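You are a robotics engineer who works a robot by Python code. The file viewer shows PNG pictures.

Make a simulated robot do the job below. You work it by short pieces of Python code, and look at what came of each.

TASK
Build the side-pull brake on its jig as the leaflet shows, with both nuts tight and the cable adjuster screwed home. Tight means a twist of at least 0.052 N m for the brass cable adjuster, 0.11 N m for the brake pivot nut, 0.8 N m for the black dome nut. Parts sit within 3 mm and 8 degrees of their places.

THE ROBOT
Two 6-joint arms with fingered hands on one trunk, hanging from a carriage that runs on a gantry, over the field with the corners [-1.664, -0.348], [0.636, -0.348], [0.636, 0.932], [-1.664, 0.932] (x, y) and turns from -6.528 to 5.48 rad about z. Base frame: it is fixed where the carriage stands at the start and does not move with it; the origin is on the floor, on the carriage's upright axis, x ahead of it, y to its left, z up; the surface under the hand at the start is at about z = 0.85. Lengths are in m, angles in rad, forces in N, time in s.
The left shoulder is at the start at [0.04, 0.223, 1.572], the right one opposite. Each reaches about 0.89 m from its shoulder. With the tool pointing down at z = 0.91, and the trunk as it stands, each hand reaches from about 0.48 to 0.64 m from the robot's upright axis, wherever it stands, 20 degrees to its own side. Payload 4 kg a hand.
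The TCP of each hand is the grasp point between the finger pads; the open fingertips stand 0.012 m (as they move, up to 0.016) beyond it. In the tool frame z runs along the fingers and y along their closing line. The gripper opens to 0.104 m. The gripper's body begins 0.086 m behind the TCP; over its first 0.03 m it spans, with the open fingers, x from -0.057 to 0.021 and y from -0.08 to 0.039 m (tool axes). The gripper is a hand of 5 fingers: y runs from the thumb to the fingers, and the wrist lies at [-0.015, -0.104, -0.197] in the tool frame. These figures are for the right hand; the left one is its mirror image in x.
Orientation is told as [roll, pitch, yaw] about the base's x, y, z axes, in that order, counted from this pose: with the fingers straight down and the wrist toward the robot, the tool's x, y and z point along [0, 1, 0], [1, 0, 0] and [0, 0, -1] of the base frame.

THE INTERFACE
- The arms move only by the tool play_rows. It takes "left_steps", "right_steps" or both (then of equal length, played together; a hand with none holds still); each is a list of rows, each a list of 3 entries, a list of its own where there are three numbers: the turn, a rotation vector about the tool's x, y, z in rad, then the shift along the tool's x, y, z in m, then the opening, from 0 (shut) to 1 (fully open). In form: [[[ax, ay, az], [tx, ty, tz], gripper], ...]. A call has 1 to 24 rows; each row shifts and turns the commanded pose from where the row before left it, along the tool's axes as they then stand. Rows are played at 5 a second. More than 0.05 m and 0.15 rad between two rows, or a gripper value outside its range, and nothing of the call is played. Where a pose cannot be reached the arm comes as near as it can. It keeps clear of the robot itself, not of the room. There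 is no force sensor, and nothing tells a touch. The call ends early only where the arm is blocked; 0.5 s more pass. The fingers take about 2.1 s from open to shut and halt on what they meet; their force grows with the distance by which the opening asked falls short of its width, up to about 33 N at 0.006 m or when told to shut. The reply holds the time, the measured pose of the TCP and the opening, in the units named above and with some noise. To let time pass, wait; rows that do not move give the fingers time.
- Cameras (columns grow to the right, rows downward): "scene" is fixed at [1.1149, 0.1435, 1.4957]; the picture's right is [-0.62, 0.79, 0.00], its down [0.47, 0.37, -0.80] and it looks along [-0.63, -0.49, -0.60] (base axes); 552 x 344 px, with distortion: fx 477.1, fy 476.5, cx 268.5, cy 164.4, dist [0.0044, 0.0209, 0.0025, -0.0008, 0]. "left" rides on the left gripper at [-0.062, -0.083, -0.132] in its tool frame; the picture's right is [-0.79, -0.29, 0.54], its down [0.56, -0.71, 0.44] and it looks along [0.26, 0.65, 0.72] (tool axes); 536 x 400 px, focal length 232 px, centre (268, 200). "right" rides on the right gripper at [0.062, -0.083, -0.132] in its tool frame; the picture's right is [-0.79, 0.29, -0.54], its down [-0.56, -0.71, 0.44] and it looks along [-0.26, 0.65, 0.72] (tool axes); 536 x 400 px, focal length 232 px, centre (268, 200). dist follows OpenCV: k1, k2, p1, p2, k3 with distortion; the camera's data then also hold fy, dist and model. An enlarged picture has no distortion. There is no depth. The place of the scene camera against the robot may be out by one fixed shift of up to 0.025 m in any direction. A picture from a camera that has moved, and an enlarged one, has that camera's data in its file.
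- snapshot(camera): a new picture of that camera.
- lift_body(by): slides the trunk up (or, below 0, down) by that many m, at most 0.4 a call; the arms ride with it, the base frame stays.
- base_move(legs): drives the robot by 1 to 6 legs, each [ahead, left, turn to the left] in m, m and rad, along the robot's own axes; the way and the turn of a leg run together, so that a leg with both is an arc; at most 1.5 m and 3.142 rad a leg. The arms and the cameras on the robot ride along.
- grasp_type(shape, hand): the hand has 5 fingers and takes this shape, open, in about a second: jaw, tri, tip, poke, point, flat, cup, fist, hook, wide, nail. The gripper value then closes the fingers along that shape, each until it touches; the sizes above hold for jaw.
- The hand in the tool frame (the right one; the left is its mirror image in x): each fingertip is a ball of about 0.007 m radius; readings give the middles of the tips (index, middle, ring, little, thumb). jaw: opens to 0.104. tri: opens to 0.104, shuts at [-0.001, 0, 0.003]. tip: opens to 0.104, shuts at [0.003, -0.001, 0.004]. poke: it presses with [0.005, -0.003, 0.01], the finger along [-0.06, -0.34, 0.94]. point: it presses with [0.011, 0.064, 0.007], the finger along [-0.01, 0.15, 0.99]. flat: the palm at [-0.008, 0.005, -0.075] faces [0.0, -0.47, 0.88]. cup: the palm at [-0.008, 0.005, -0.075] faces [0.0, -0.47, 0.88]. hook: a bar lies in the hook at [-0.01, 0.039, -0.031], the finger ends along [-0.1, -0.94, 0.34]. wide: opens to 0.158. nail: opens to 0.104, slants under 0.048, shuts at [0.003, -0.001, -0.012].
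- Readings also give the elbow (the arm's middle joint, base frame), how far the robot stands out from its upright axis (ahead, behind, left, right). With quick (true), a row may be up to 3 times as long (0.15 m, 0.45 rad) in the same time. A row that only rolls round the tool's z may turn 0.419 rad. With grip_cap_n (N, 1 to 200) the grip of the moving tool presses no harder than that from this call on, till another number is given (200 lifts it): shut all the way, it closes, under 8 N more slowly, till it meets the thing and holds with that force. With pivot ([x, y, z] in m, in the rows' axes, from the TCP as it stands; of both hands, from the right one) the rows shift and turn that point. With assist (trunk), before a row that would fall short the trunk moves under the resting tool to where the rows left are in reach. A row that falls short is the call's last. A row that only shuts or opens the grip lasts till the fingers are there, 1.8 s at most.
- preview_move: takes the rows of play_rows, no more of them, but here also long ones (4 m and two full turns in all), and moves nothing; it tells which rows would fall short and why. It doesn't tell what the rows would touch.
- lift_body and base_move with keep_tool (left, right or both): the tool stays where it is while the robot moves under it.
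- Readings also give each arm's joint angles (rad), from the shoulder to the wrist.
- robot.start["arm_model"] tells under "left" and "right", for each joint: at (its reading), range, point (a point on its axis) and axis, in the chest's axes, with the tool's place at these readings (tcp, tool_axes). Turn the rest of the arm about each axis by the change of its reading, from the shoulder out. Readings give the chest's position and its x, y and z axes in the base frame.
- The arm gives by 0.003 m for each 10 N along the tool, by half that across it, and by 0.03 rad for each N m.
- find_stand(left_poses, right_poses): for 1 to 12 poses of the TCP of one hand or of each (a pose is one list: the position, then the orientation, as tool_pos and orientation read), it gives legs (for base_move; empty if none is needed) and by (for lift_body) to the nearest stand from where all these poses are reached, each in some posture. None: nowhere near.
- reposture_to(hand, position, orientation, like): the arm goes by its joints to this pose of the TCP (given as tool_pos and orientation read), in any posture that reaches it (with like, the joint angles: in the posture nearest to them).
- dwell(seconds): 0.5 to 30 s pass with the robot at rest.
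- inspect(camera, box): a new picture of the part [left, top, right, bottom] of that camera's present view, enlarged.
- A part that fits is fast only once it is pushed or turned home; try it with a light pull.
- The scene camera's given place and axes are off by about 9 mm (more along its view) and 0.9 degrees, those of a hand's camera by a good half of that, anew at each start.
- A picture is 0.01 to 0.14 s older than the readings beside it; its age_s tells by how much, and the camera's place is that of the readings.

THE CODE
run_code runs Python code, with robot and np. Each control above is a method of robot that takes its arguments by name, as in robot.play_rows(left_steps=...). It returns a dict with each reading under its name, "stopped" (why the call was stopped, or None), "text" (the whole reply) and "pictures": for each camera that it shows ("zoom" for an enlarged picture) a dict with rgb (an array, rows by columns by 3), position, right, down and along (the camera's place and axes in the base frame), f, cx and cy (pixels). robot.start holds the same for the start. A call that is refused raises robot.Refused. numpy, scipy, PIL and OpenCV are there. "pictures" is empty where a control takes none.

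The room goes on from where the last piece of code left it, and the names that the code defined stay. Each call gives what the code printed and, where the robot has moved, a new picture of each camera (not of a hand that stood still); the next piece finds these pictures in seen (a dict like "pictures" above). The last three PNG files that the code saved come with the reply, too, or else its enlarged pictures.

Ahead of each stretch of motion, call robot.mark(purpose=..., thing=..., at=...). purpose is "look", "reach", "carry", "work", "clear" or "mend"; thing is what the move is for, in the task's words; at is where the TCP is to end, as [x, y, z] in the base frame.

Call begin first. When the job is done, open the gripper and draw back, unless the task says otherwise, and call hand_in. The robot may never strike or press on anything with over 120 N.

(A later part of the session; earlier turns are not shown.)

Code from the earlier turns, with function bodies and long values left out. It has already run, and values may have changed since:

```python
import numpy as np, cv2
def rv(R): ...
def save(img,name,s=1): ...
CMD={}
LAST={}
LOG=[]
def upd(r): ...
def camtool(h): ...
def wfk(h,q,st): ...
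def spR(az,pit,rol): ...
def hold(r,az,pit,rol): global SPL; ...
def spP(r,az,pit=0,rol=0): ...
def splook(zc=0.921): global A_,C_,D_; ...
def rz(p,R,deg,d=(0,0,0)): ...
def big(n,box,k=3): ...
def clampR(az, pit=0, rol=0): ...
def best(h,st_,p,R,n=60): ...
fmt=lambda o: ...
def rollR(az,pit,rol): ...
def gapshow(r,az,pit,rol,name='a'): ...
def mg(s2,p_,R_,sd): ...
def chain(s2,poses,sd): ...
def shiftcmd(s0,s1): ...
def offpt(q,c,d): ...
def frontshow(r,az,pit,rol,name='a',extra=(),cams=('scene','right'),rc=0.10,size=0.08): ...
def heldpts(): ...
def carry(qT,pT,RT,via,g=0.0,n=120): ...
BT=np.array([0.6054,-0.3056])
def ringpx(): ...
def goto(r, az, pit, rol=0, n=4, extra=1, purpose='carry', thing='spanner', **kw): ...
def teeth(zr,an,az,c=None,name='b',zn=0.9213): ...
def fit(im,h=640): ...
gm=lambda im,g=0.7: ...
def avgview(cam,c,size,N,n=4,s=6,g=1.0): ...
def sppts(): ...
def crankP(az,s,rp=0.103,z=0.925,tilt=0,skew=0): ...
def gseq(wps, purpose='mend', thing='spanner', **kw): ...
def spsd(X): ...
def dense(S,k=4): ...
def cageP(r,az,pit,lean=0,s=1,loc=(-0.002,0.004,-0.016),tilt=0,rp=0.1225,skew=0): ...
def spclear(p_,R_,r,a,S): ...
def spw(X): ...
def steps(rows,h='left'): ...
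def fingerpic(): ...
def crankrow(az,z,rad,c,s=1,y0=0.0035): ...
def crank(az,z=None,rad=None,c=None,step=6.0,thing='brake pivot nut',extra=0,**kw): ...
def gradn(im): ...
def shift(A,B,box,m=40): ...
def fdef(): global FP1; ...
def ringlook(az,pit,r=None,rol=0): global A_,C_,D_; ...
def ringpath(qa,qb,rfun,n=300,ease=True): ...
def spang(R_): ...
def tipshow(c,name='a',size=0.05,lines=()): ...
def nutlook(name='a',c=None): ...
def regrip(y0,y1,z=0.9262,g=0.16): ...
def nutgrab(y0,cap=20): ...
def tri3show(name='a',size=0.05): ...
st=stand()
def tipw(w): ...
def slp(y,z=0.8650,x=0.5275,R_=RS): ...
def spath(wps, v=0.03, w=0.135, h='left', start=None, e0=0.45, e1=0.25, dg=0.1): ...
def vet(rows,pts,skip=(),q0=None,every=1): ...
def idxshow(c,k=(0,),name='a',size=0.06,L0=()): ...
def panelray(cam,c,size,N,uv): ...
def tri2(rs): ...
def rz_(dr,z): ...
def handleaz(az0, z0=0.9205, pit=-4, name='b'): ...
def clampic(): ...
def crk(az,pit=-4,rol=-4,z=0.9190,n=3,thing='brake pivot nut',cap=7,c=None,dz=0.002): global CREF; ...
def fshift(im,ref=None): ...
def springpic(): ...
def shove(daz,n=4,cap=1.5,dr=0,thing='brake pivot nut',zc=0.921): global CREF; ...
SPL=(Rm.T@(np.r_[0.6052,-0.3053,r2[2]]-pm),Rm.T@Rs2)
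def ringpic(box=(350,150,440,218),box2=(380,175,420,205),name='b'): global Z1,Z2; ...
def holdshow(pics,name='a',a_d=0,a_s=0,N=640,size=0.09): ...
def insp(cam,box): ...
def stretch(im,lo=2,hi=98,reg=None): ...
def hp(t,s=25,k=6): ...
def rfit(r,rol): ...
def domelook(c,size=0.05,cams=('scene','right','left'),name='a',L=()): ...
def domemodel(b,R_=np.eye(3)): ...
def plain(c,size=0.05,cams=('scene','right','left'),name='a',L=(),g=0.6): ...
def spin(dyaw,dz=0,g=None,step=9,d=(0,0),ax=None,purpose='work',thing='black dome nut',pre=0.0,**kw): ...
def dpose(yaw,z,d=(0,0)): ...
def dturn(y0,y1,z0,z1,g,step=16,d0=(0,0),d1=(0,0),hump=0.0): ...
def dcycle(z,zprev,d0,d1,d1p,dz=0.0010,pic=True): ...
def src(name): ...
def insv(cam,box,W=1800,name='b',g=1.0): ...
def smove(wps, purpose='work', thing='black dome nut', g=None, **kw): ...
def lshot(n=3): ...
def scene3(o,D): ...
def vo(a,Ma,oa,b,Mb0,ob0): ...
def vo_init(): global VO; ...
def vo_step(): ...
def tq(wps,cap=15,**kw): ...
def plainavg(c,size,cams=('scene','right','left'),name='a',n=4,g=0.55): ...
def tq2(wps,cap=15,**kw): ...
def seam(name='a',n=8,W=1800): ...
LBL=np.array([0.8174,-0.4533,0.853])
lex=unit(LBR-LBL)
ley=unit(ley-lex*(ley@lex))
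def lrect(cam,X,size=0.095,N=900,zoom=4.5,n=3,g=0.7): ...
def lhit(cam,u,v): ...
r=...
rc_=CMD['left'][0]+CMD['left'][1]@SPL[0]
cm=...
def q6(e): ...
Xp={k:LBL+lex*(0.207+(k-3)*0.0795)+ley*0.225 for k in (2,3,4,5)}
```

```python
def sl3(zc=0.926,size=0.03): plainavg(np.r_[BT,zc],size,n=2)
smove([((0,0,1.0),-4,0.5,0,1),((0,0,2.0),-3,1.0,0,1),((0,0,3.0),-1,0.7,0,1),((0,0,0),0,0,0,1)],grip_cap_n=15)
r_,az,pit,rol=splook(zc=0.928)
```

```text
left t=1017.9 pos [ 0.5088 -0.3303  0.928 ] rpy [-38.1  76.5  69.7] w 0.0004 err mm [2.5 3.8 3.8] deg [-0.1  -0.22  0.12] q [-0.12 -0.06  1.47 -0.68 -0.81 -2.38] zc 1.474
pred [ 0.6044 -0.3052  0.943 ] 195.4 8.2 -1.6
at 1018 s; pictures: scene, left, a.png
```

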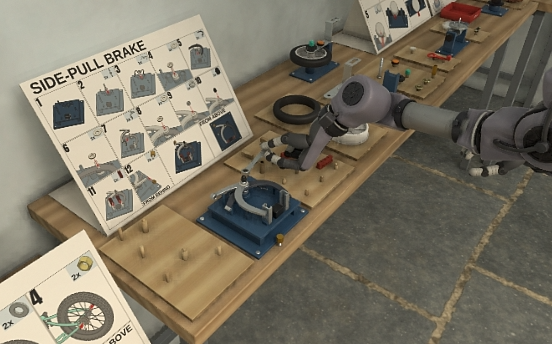

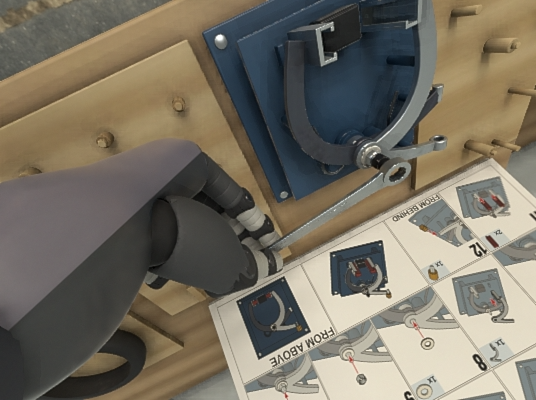

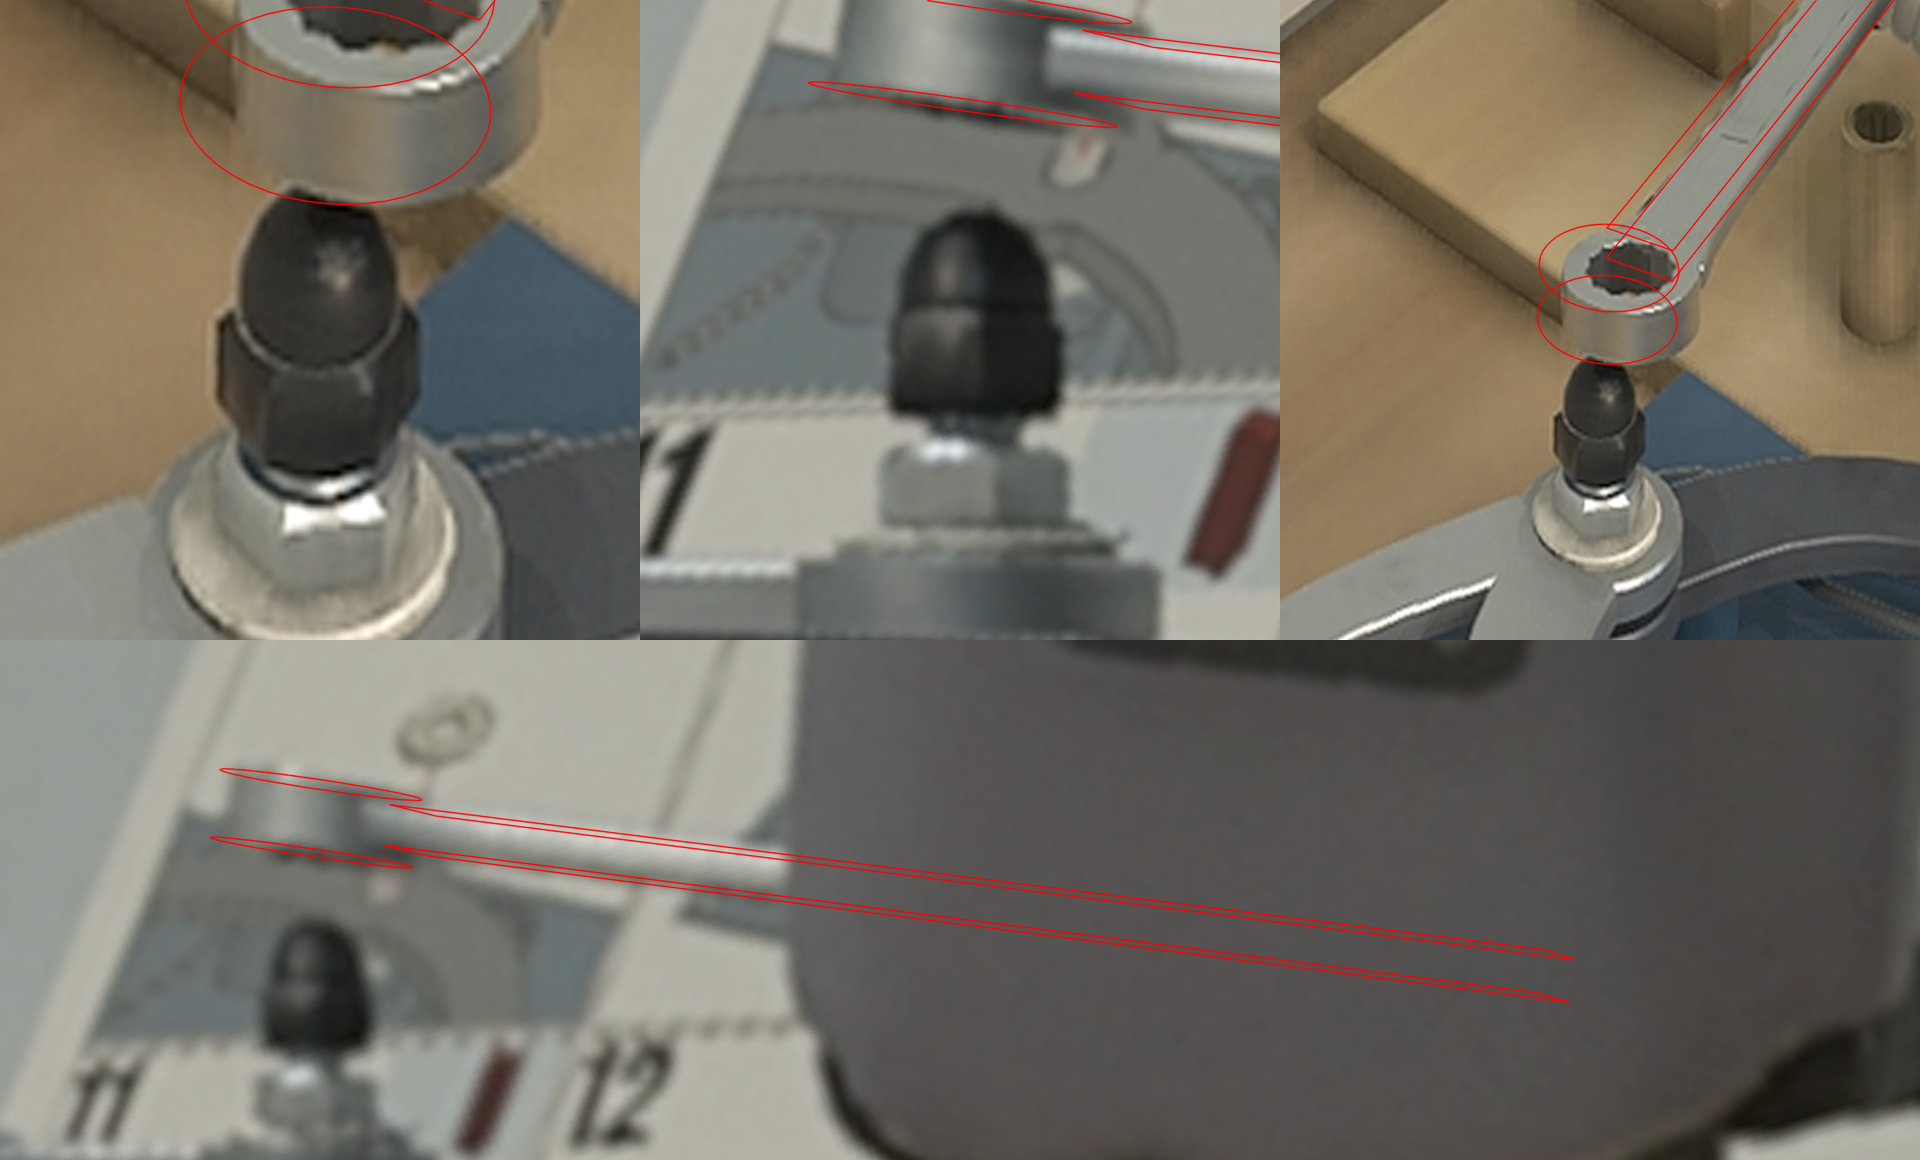

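```python
plainavg(np.r_[BT,0.9235],0.02,name='c',n=5)
BD=np.array([0.6048,-0.3063])
hold(np.array([0.6018,-0.3037,0.9428]),196.7,8.0,-1.6)
a_=spang(CMD['left'][1]); print(a_)
d=(BD-np.array([0.6018,-0.3037]))*1000
smove([((d[0]*0.15,d[1]*0.15,0),4,-1,0,1),((d[0]*0.75,d[1]*0.75,-2.0),48,-6.5,1.0,7),((d[0]*0.1,d[1]*0.1,-1.0),253-196.7-52,-0.5,0,2),((0,0,0),0,0,0,1)],purpose='carry',thing='spanner',grip_cap_n=15)
r_,az,pit,rol=splook(zc=0.932)
```

```text
[196.6   7.8  -1.8]
left t=1020.5 pos [ 0.5747 -0.4     0.9383] rpy [ -0.9  80.2 162.2] w 0.0004 err mm [2.3 3.5 3.4] deg [ 0.04 -0.09 -0.1 ] q [ 0.5   0.    0.66 -0.81 -1.22 -1.35] zc 1.474
pred [ 0.6049 -0.3069  0.9393] 252.8 -0.1 -0.7
at 1020 s; pictures: scene, left, c.png, a.png
```

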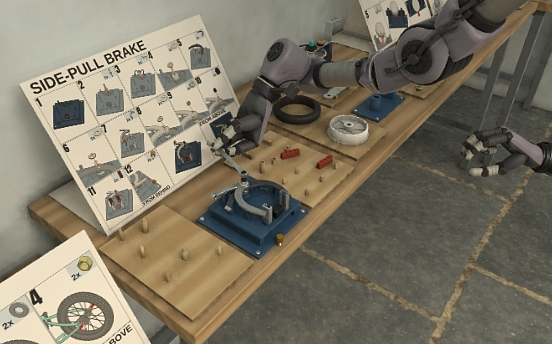

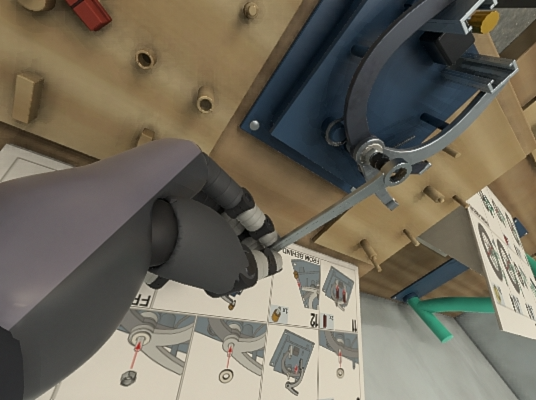

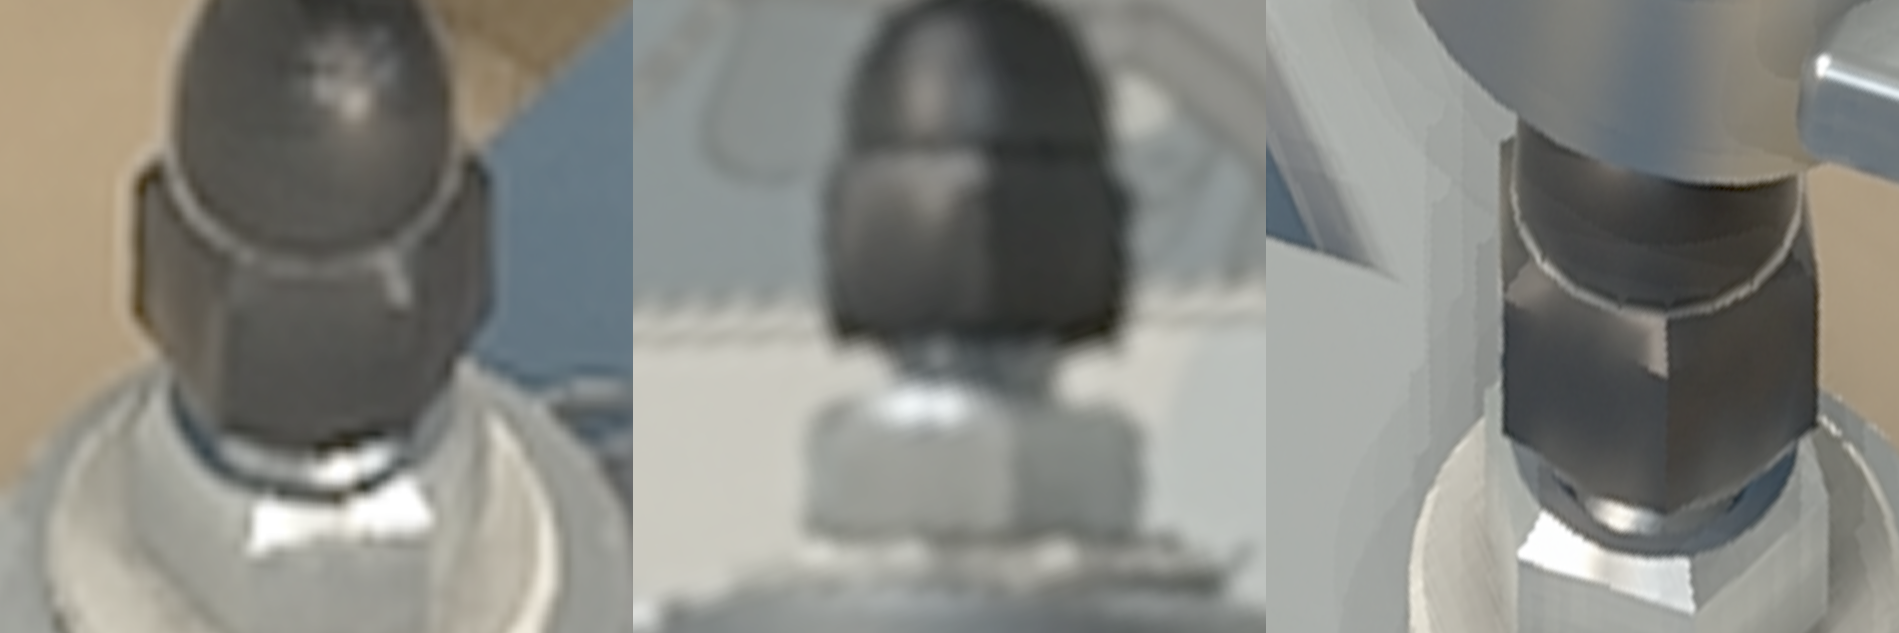

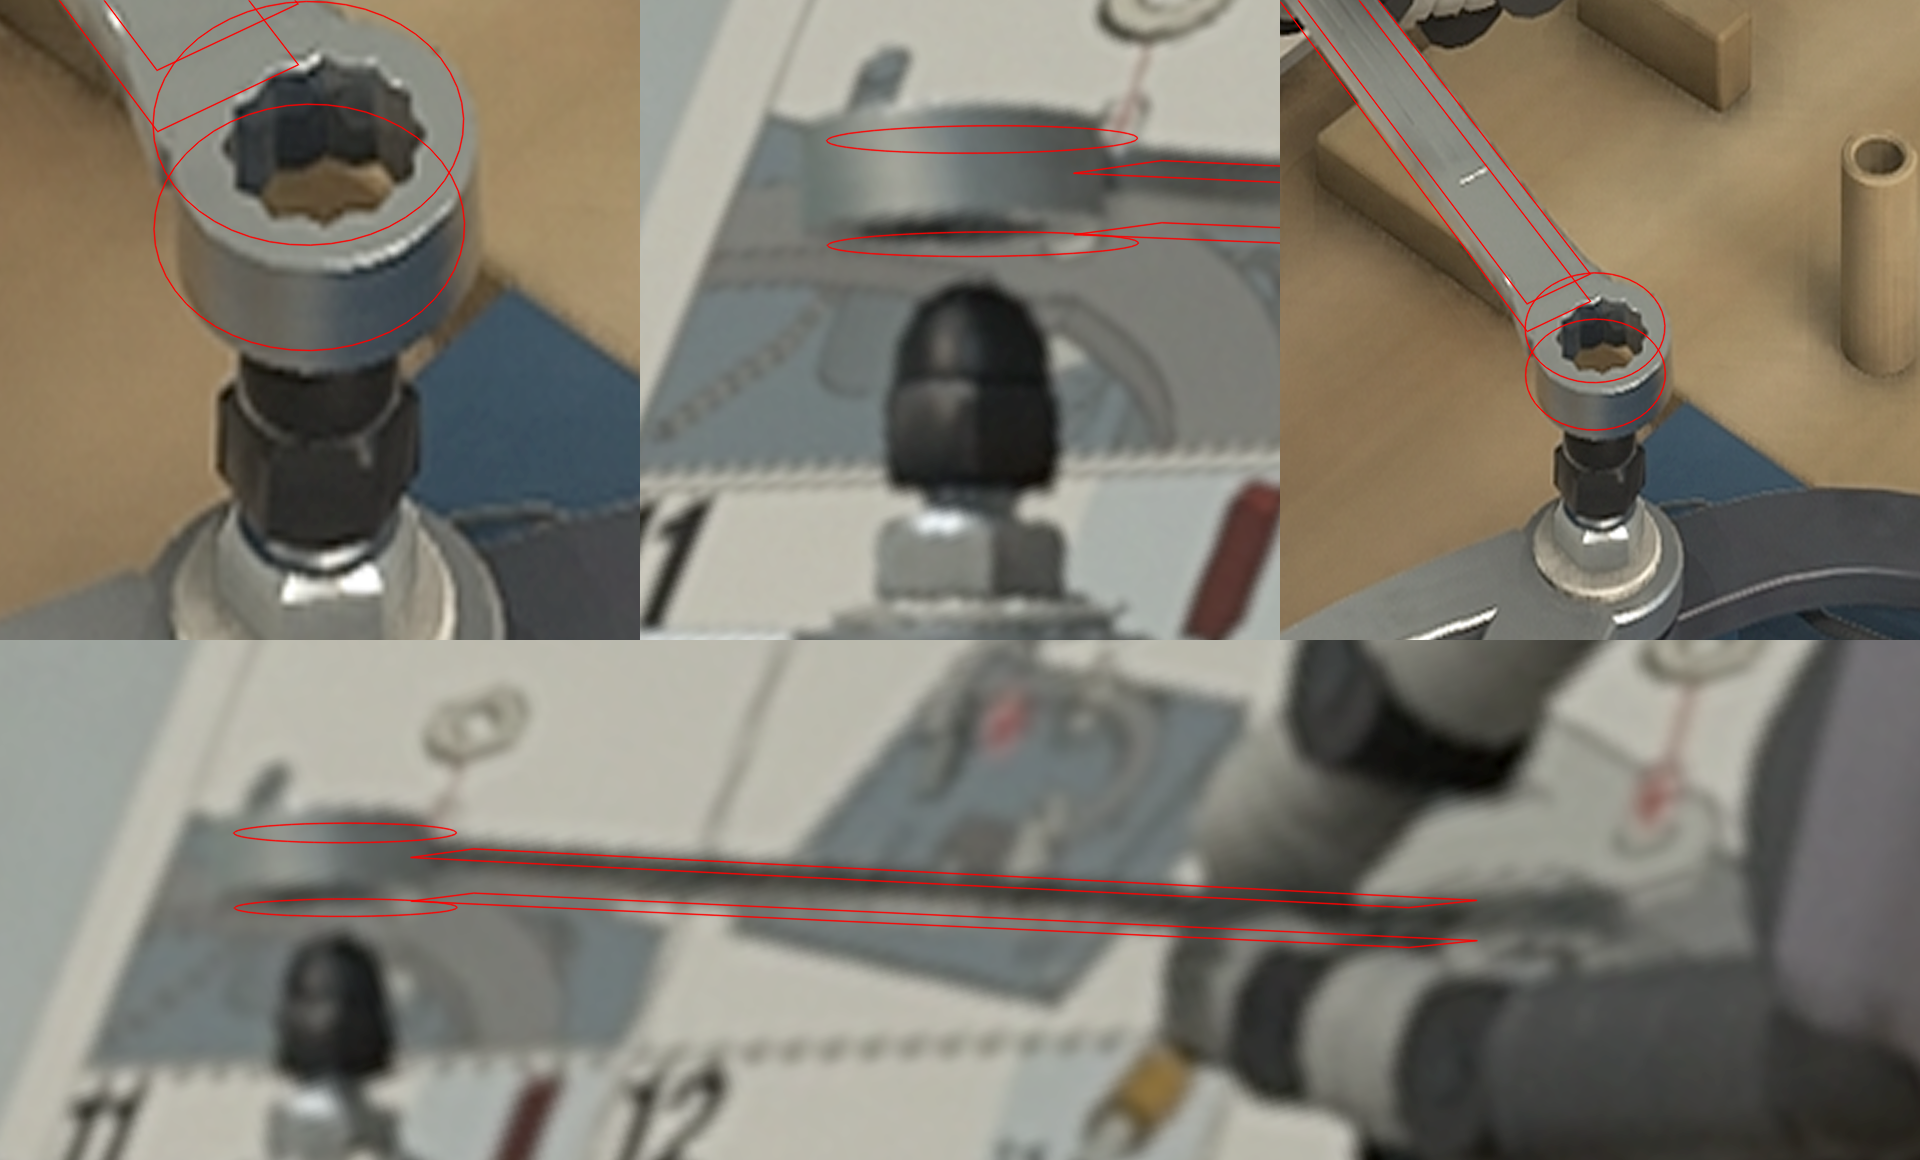

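```python
hold(np.r_[BD+[0.00042,0.00096],0.9403],252.8,0.4,-0.7)
smove([((-0.42,-0.96,-4.5),0,-0.2,1.0,2),((0,0,-3.5),0,0,0.5,2),((0,0,-5.7),-0.5,0,0,4),((0,0,0),0,0,0,1)],purpose='carry',thing='spanner',grip_cap_n=15)
r_,az,pit,rol=splook(zc=0.926)
```

```text
left t=1022.3 pos [ 0.5719 -0.3997  0.9236] rpy [  1.3  81.6 163.9] w 0.0004 err mm [0.7 4.6 2.2] deg [-0.06  0.02 -0.08] q [ 0.53 -0.    0.54 -0.87 -1.15 -1.26] zc 1.474
pred [ 0.6032 -0.3052  0.9251] 252.3 0.1 0.7
at 1022 s; pictures: scene, left, a.png
```

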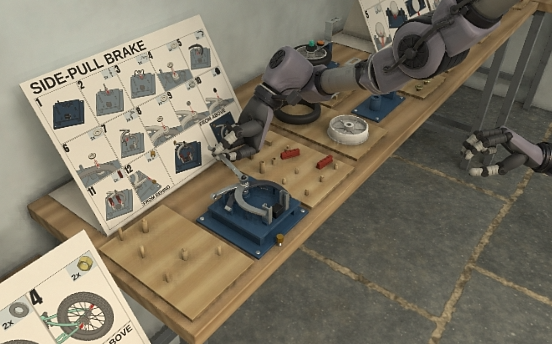

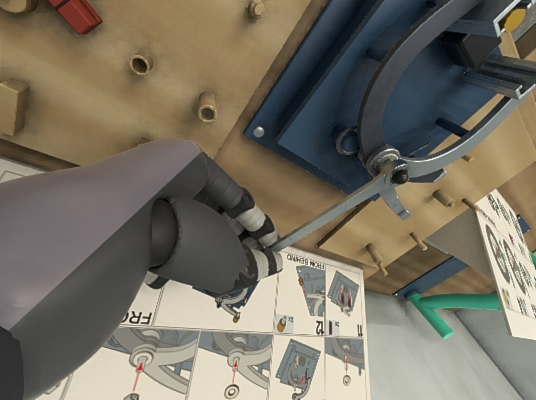

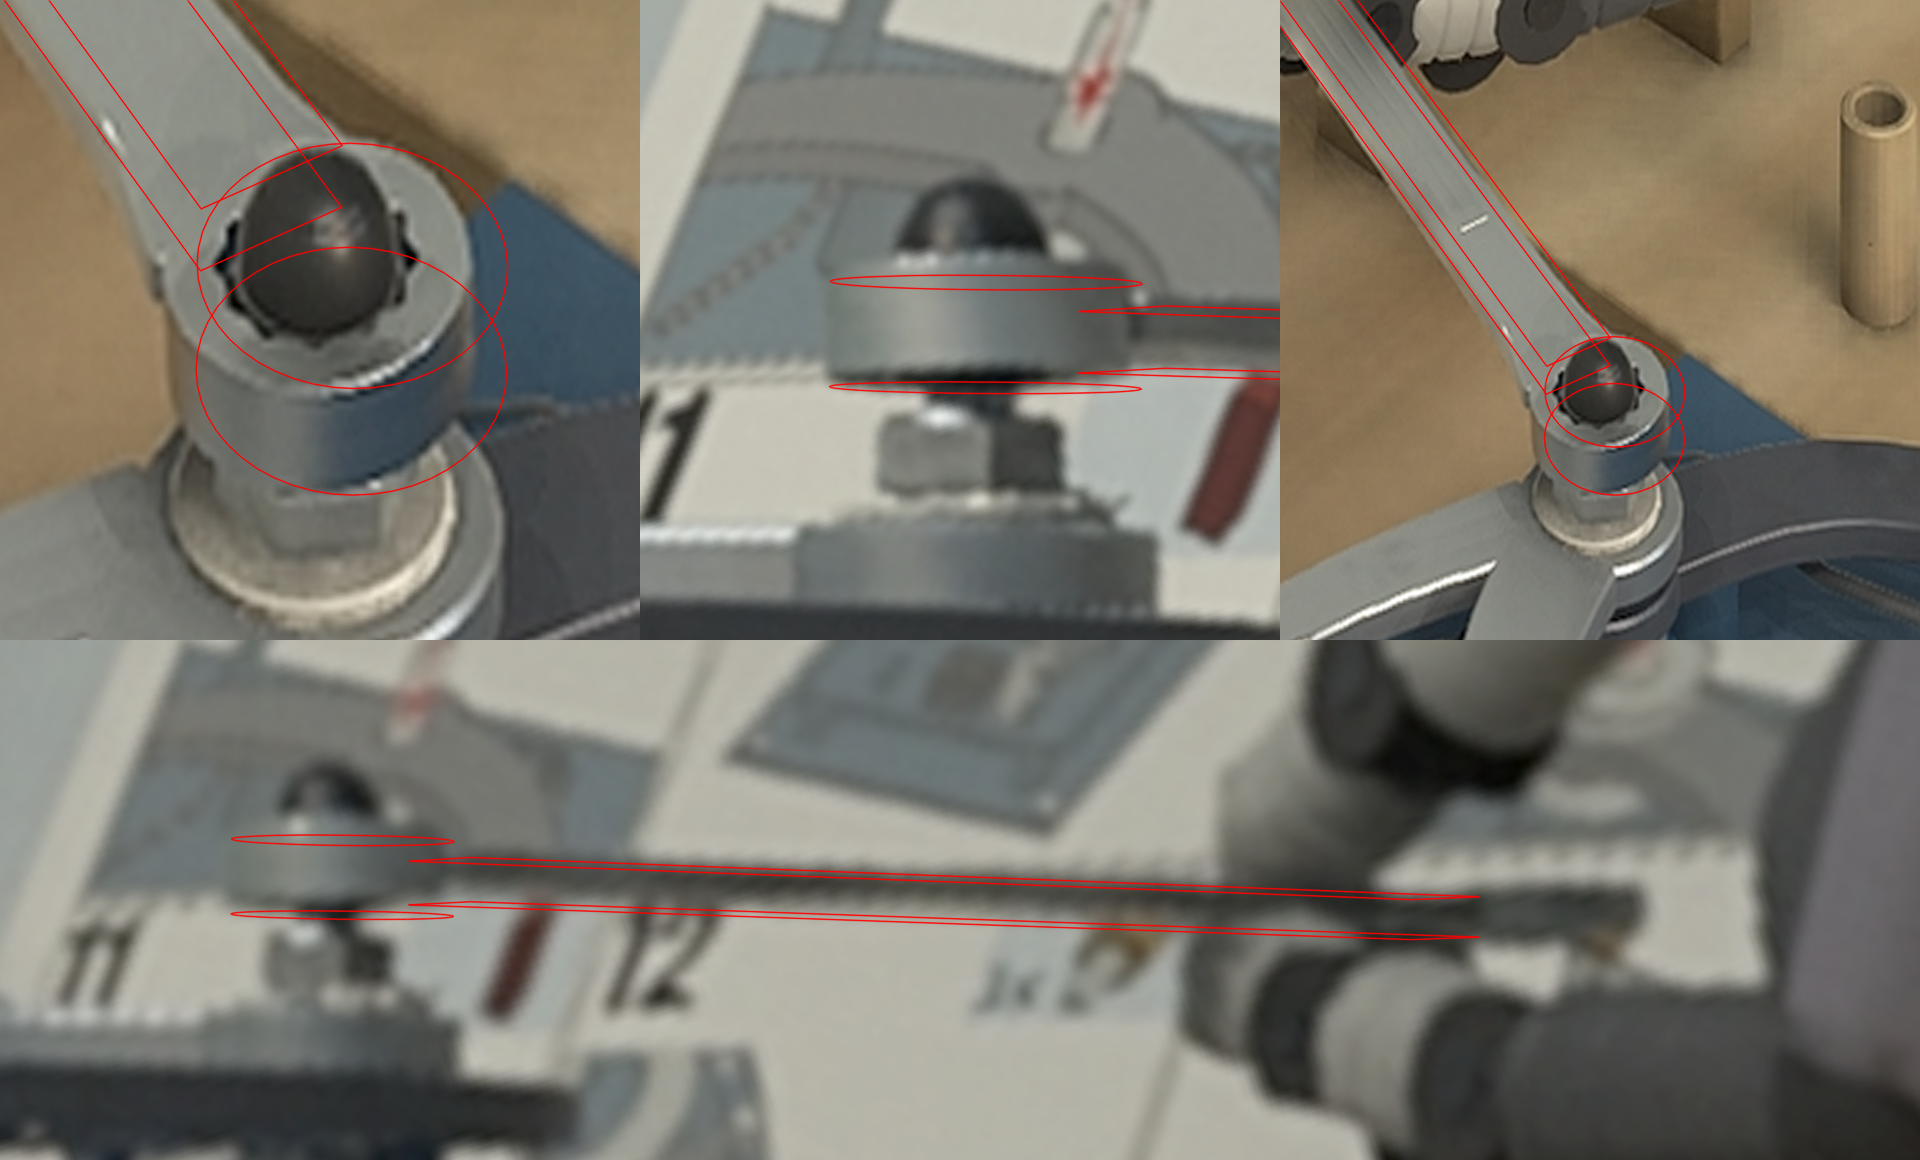

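```python
def lagnow(base=(2.9,1.6,3.0)):
    p,R=CMD['left']; az=spang(R)[0]; F=spR(az,0,0); e=[np.array(LAST['left_tool_pos'])-p,camtool('left')[0]-p,wfk('left',q6(LAST),st)[0]-p]
    print('az',az,'err world',[(x*1000).round(1).tolist() for x in e],'rad/tan/z',(((e[0]+e[2])*500-base)@F).round(2))
lagnow(); CREF=clampic()
smove([((0,0,0.2),-2,0,-0.3,1),((0,0,0.3),-6,0,-1.0,1),((0,0,0.3),-16.4,0,-2.0,2),((0,0,0),-25.2,0,0,3)],grip_cap_n=22)
lagnow(); plainavg(np.r_[BT,0.9225],0.024,n=3); im=clampic(); mix=np.dstack([CREF.mean(2),im.mean(2),im.mean(2)]).astype(np.uint8); save(np.hstack([im,mix]),'b'); print(fshift(im))
```

```text
az 252.4 err world [[1.2, 2.9, 2.4], [0.2, 6.2, 1.9], [2.2, 1.3, 3.8]] rad/tan/z [-0.15 -1.3   0.09]
left t=1024.2 pos [ 0.514  -0.3429  0.9278] rpy [  1.4  78.5 114.3] w 0.0004 err mm [3.9 4.3 5.5] deg [-0.3   0.06 -0.23] q [-0.09 -0.03  1.46 -0.57 -0.82 -2.28] zc 1.4741
az 202.8 err world [[4.2, 2.3, 6.8], [3.5, 6.3, 4.3], [4.3, 1.6, 5.3]] rad/tan/z [-1.43  0.19  3.05]
[[0.8, 4.5], [-0.5, -11.7], [1.2, 6.5], [-3.6, -9.3]]
at 1024 s; pictures: scene, left, a.png, b.png
```

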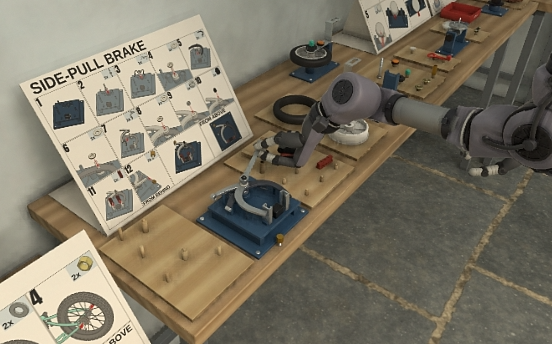

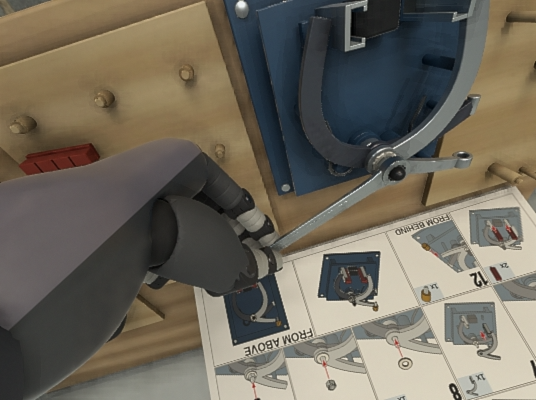

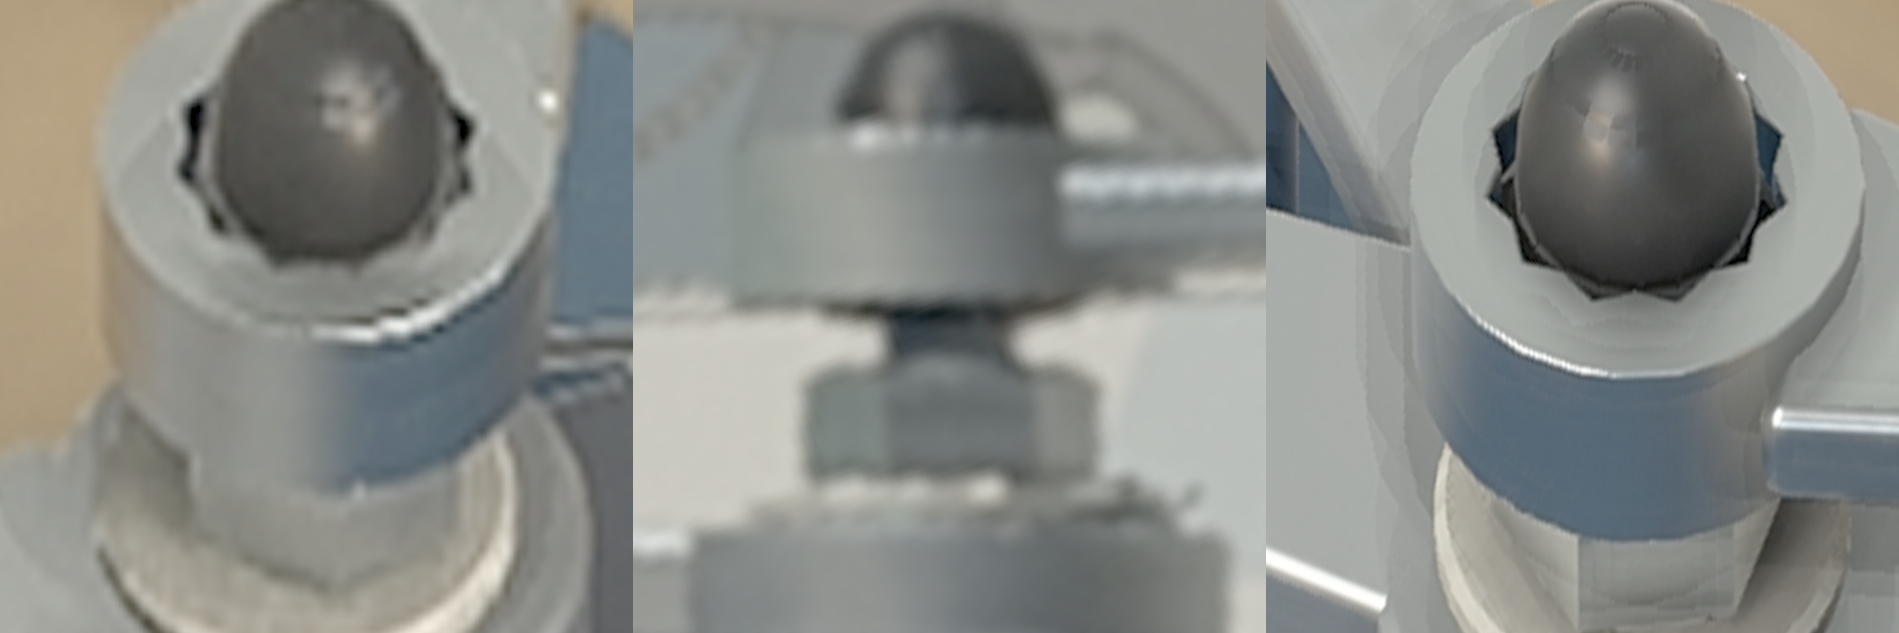

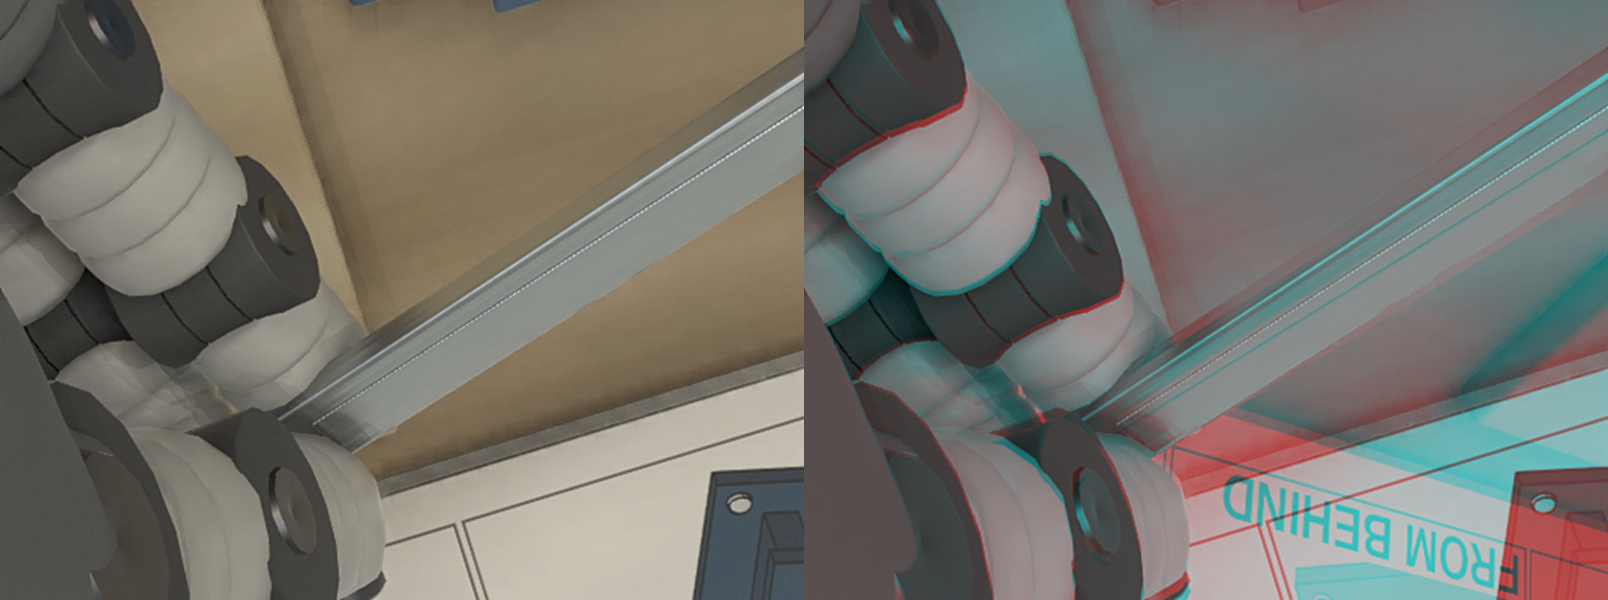

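```python
upd(robot.dwell(seconds=0.5)); lagnow()
smove([((0,0,2.0),-6,1.2,0,1),((0,0,3.0),-6,1.6,0,1),((0,0,3.0),1.5,1.6,0,1),((0,0,3.0),1.5,1.4,0,1),((0,0,3.0),-1.5,1.0,0,1),((0,0,0),0,0,0,1)],grip_cap_n=15)
lagnow()
r_,az,pit,rol=splook(zc=0.930); plainavg(np.r_[BT,0.9235],0.02,name='c',n=5)
```

```text
az 202.8 err world [[2.2, 4.4, 5.4], [2.7, 6.7, 3.1], [3.5, 3.7, 4.2]] rad/tan/z [-0.93 -2.25  1.79]
left t=1026.4 pos [ 0.5093 -0.3256  0.9276] rpy [-29.7  76.6  73.5] w 0.0004 err mm [3.6 4.  3.1] deg [ 0.01  0.12 -0.09] q [-0.16 -0.03  1.53 -0.54 -0.79 -2.51] zc 1.474
az 192.3 err world [[3.9, 3.3, 3.4], [3.3, 4.7, 2.8], [3.9, 1.4, 3.2]] rad/tan/z [-1.1  -0.53  0.26]
pred [ 0.606  -0.3059  0.9407] 192.2 6.8 -2.6
at 1026 s; pictures: scene, left, a.png, c.png
```

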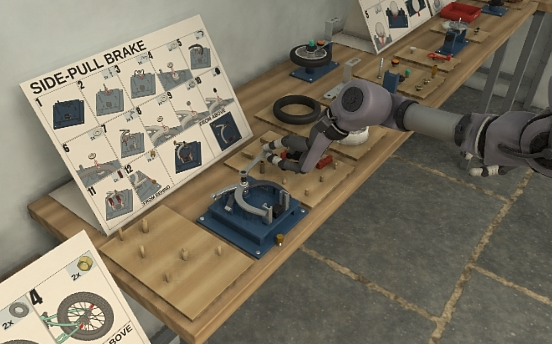

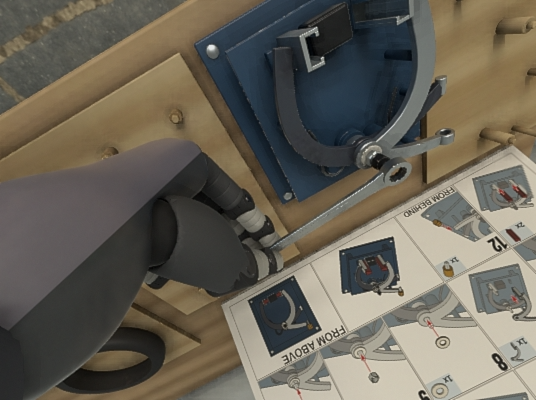

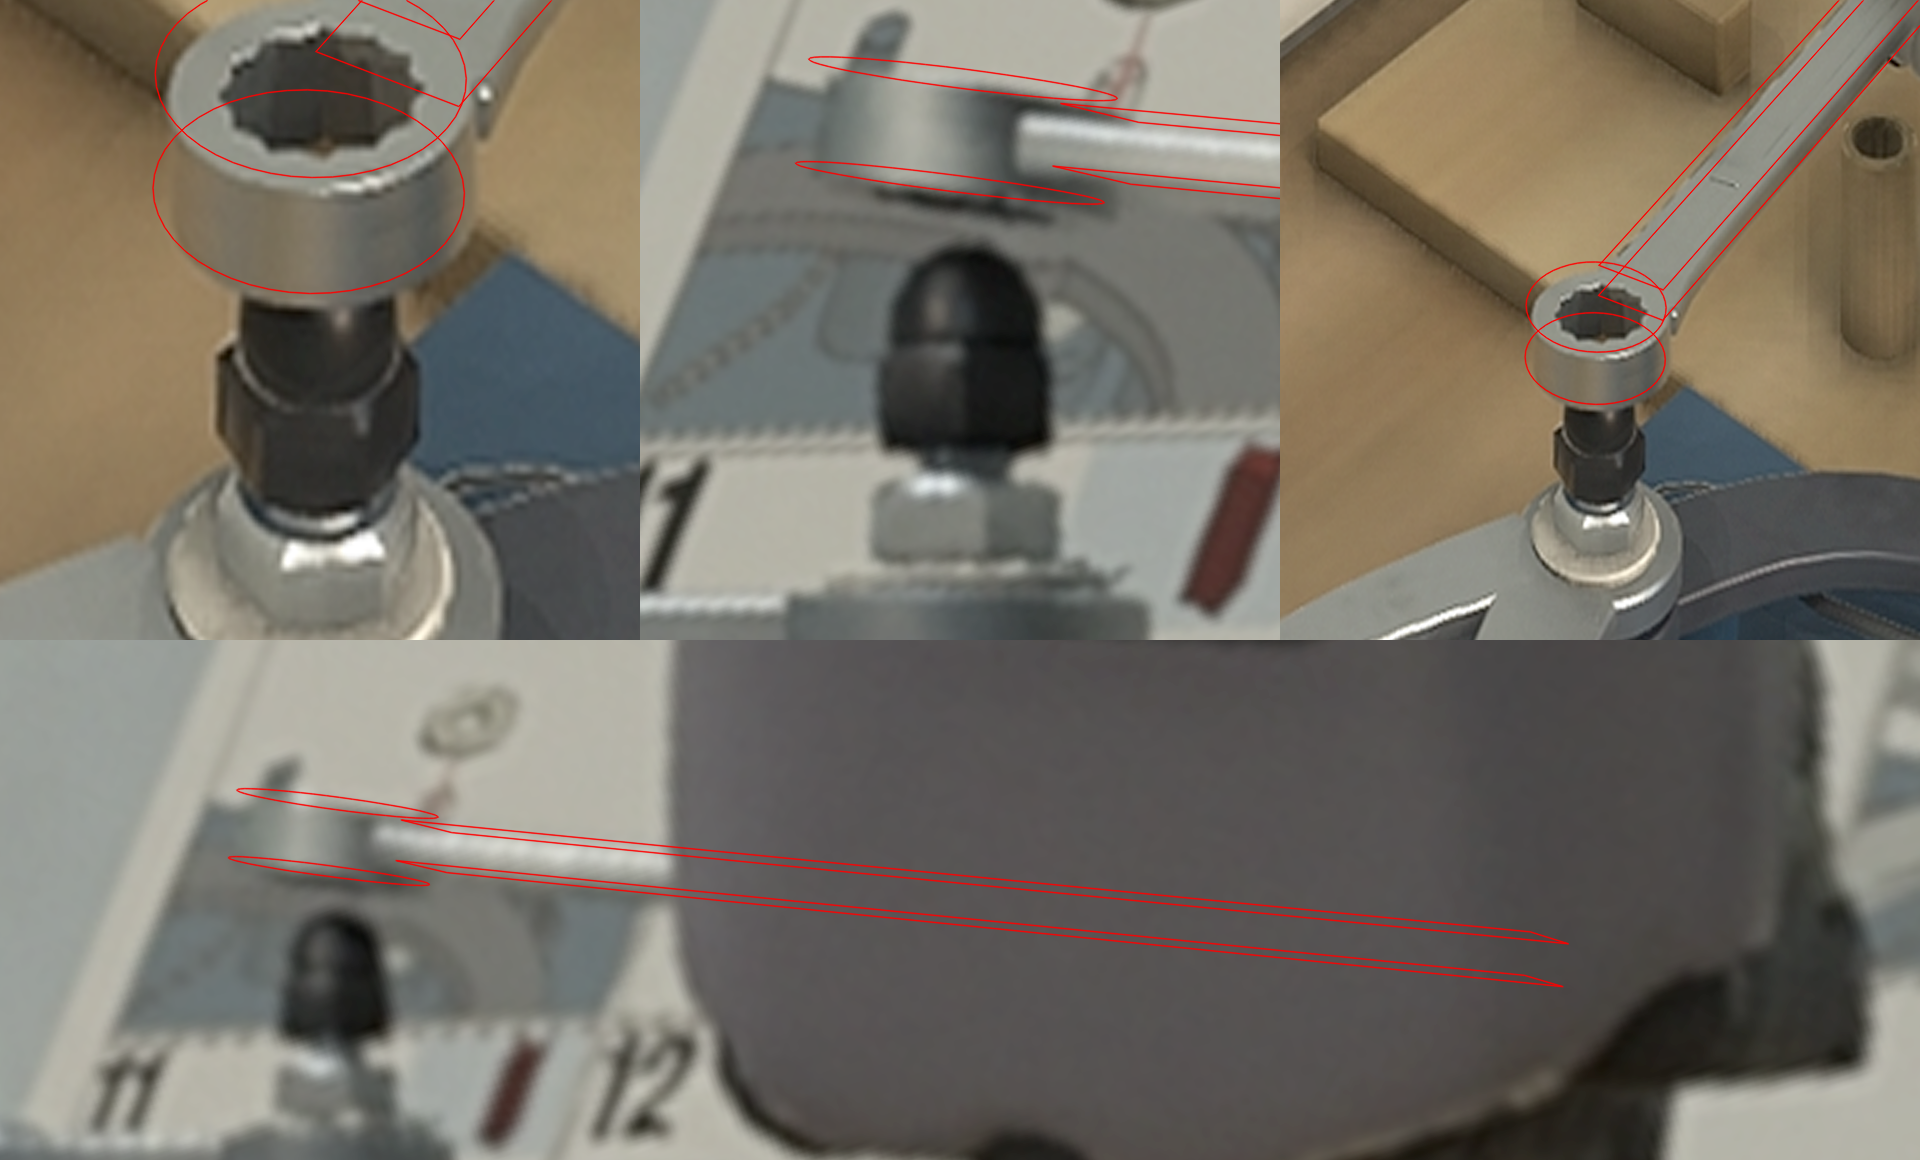

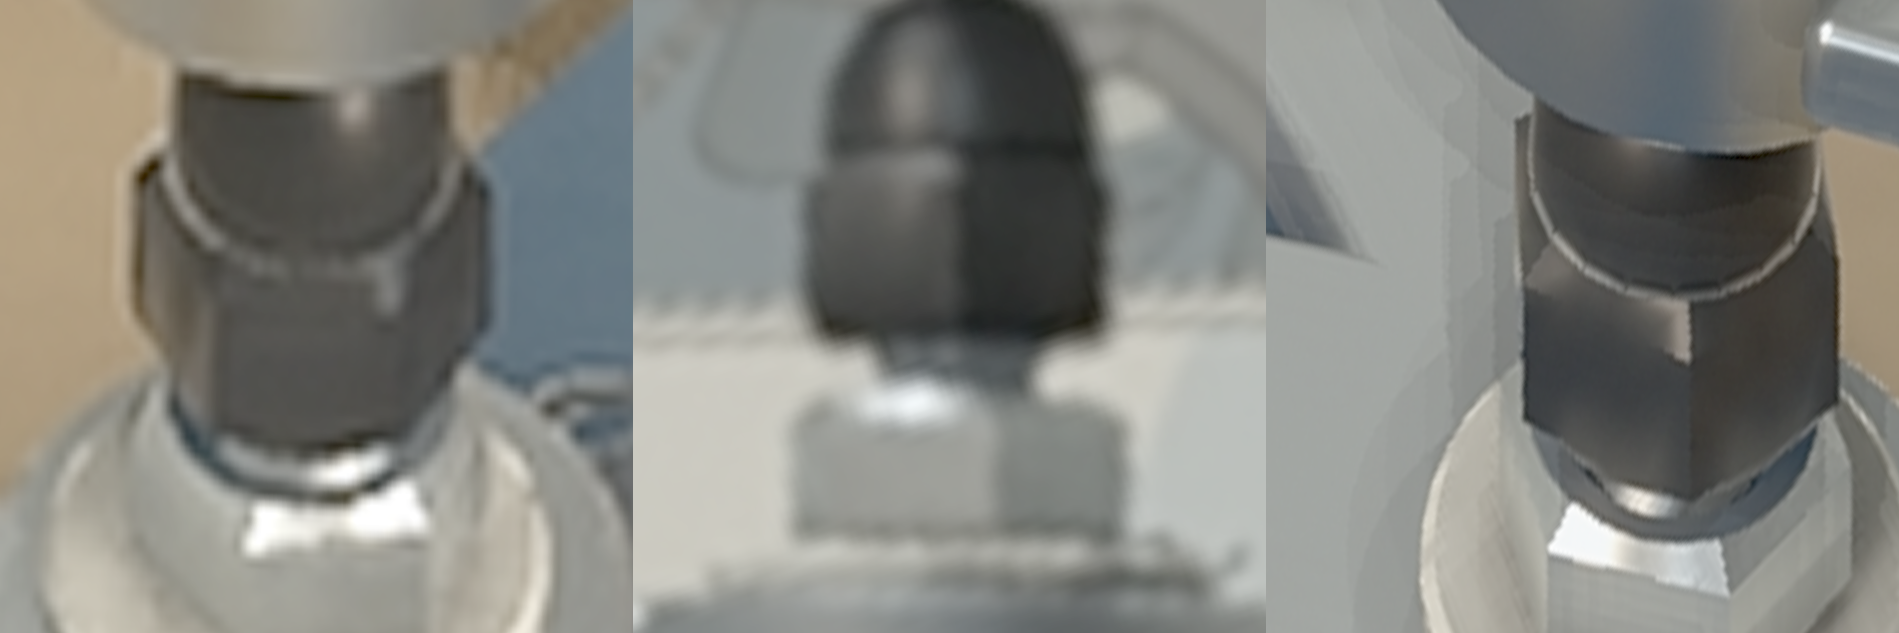

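```python
BD=np.array([0.6053,-0.3059]); a_=spang(CMD['left'][1]); print(a_)
hold(np.array([0.6050,-0.3058,0.9395]),192.6,6.6,-2.7); a_=spang(CMD['left'][1]); print(a_)
smove([((0,0,0.3),4,-1,0,1),((0,-0.9,0),50,-5.4,2.0,7),((-0.1,-0.1,-1.5),251-a_[0]-54,-0.2,1.0,2),((0,0,0),0,0,0,1)],purpose='carry',thing='spanner',grip_cap_n=15)
r_,az,pit,rol=splook(zc=0.932)
```

```text
[192.3   6.9  -2.6]
[192.7   6.7  -2.7]
left t=1028.9 pos [ 0.5709 -0.4002  0.9379] rpy [ -1.5  81.4 159.7] w 0.0004 err mm [3.1 3.  3.4] deg [ 0.1  -0.07  0.25] q [ 0.48 -0.    0.68 -0.85 -1.2  -1.36] zc 1.474
pred [ 0.604  -0.3075  0.939 ] 251.2 0.2 0.4
at 1029 s; pictures: scene, left, a.png
```

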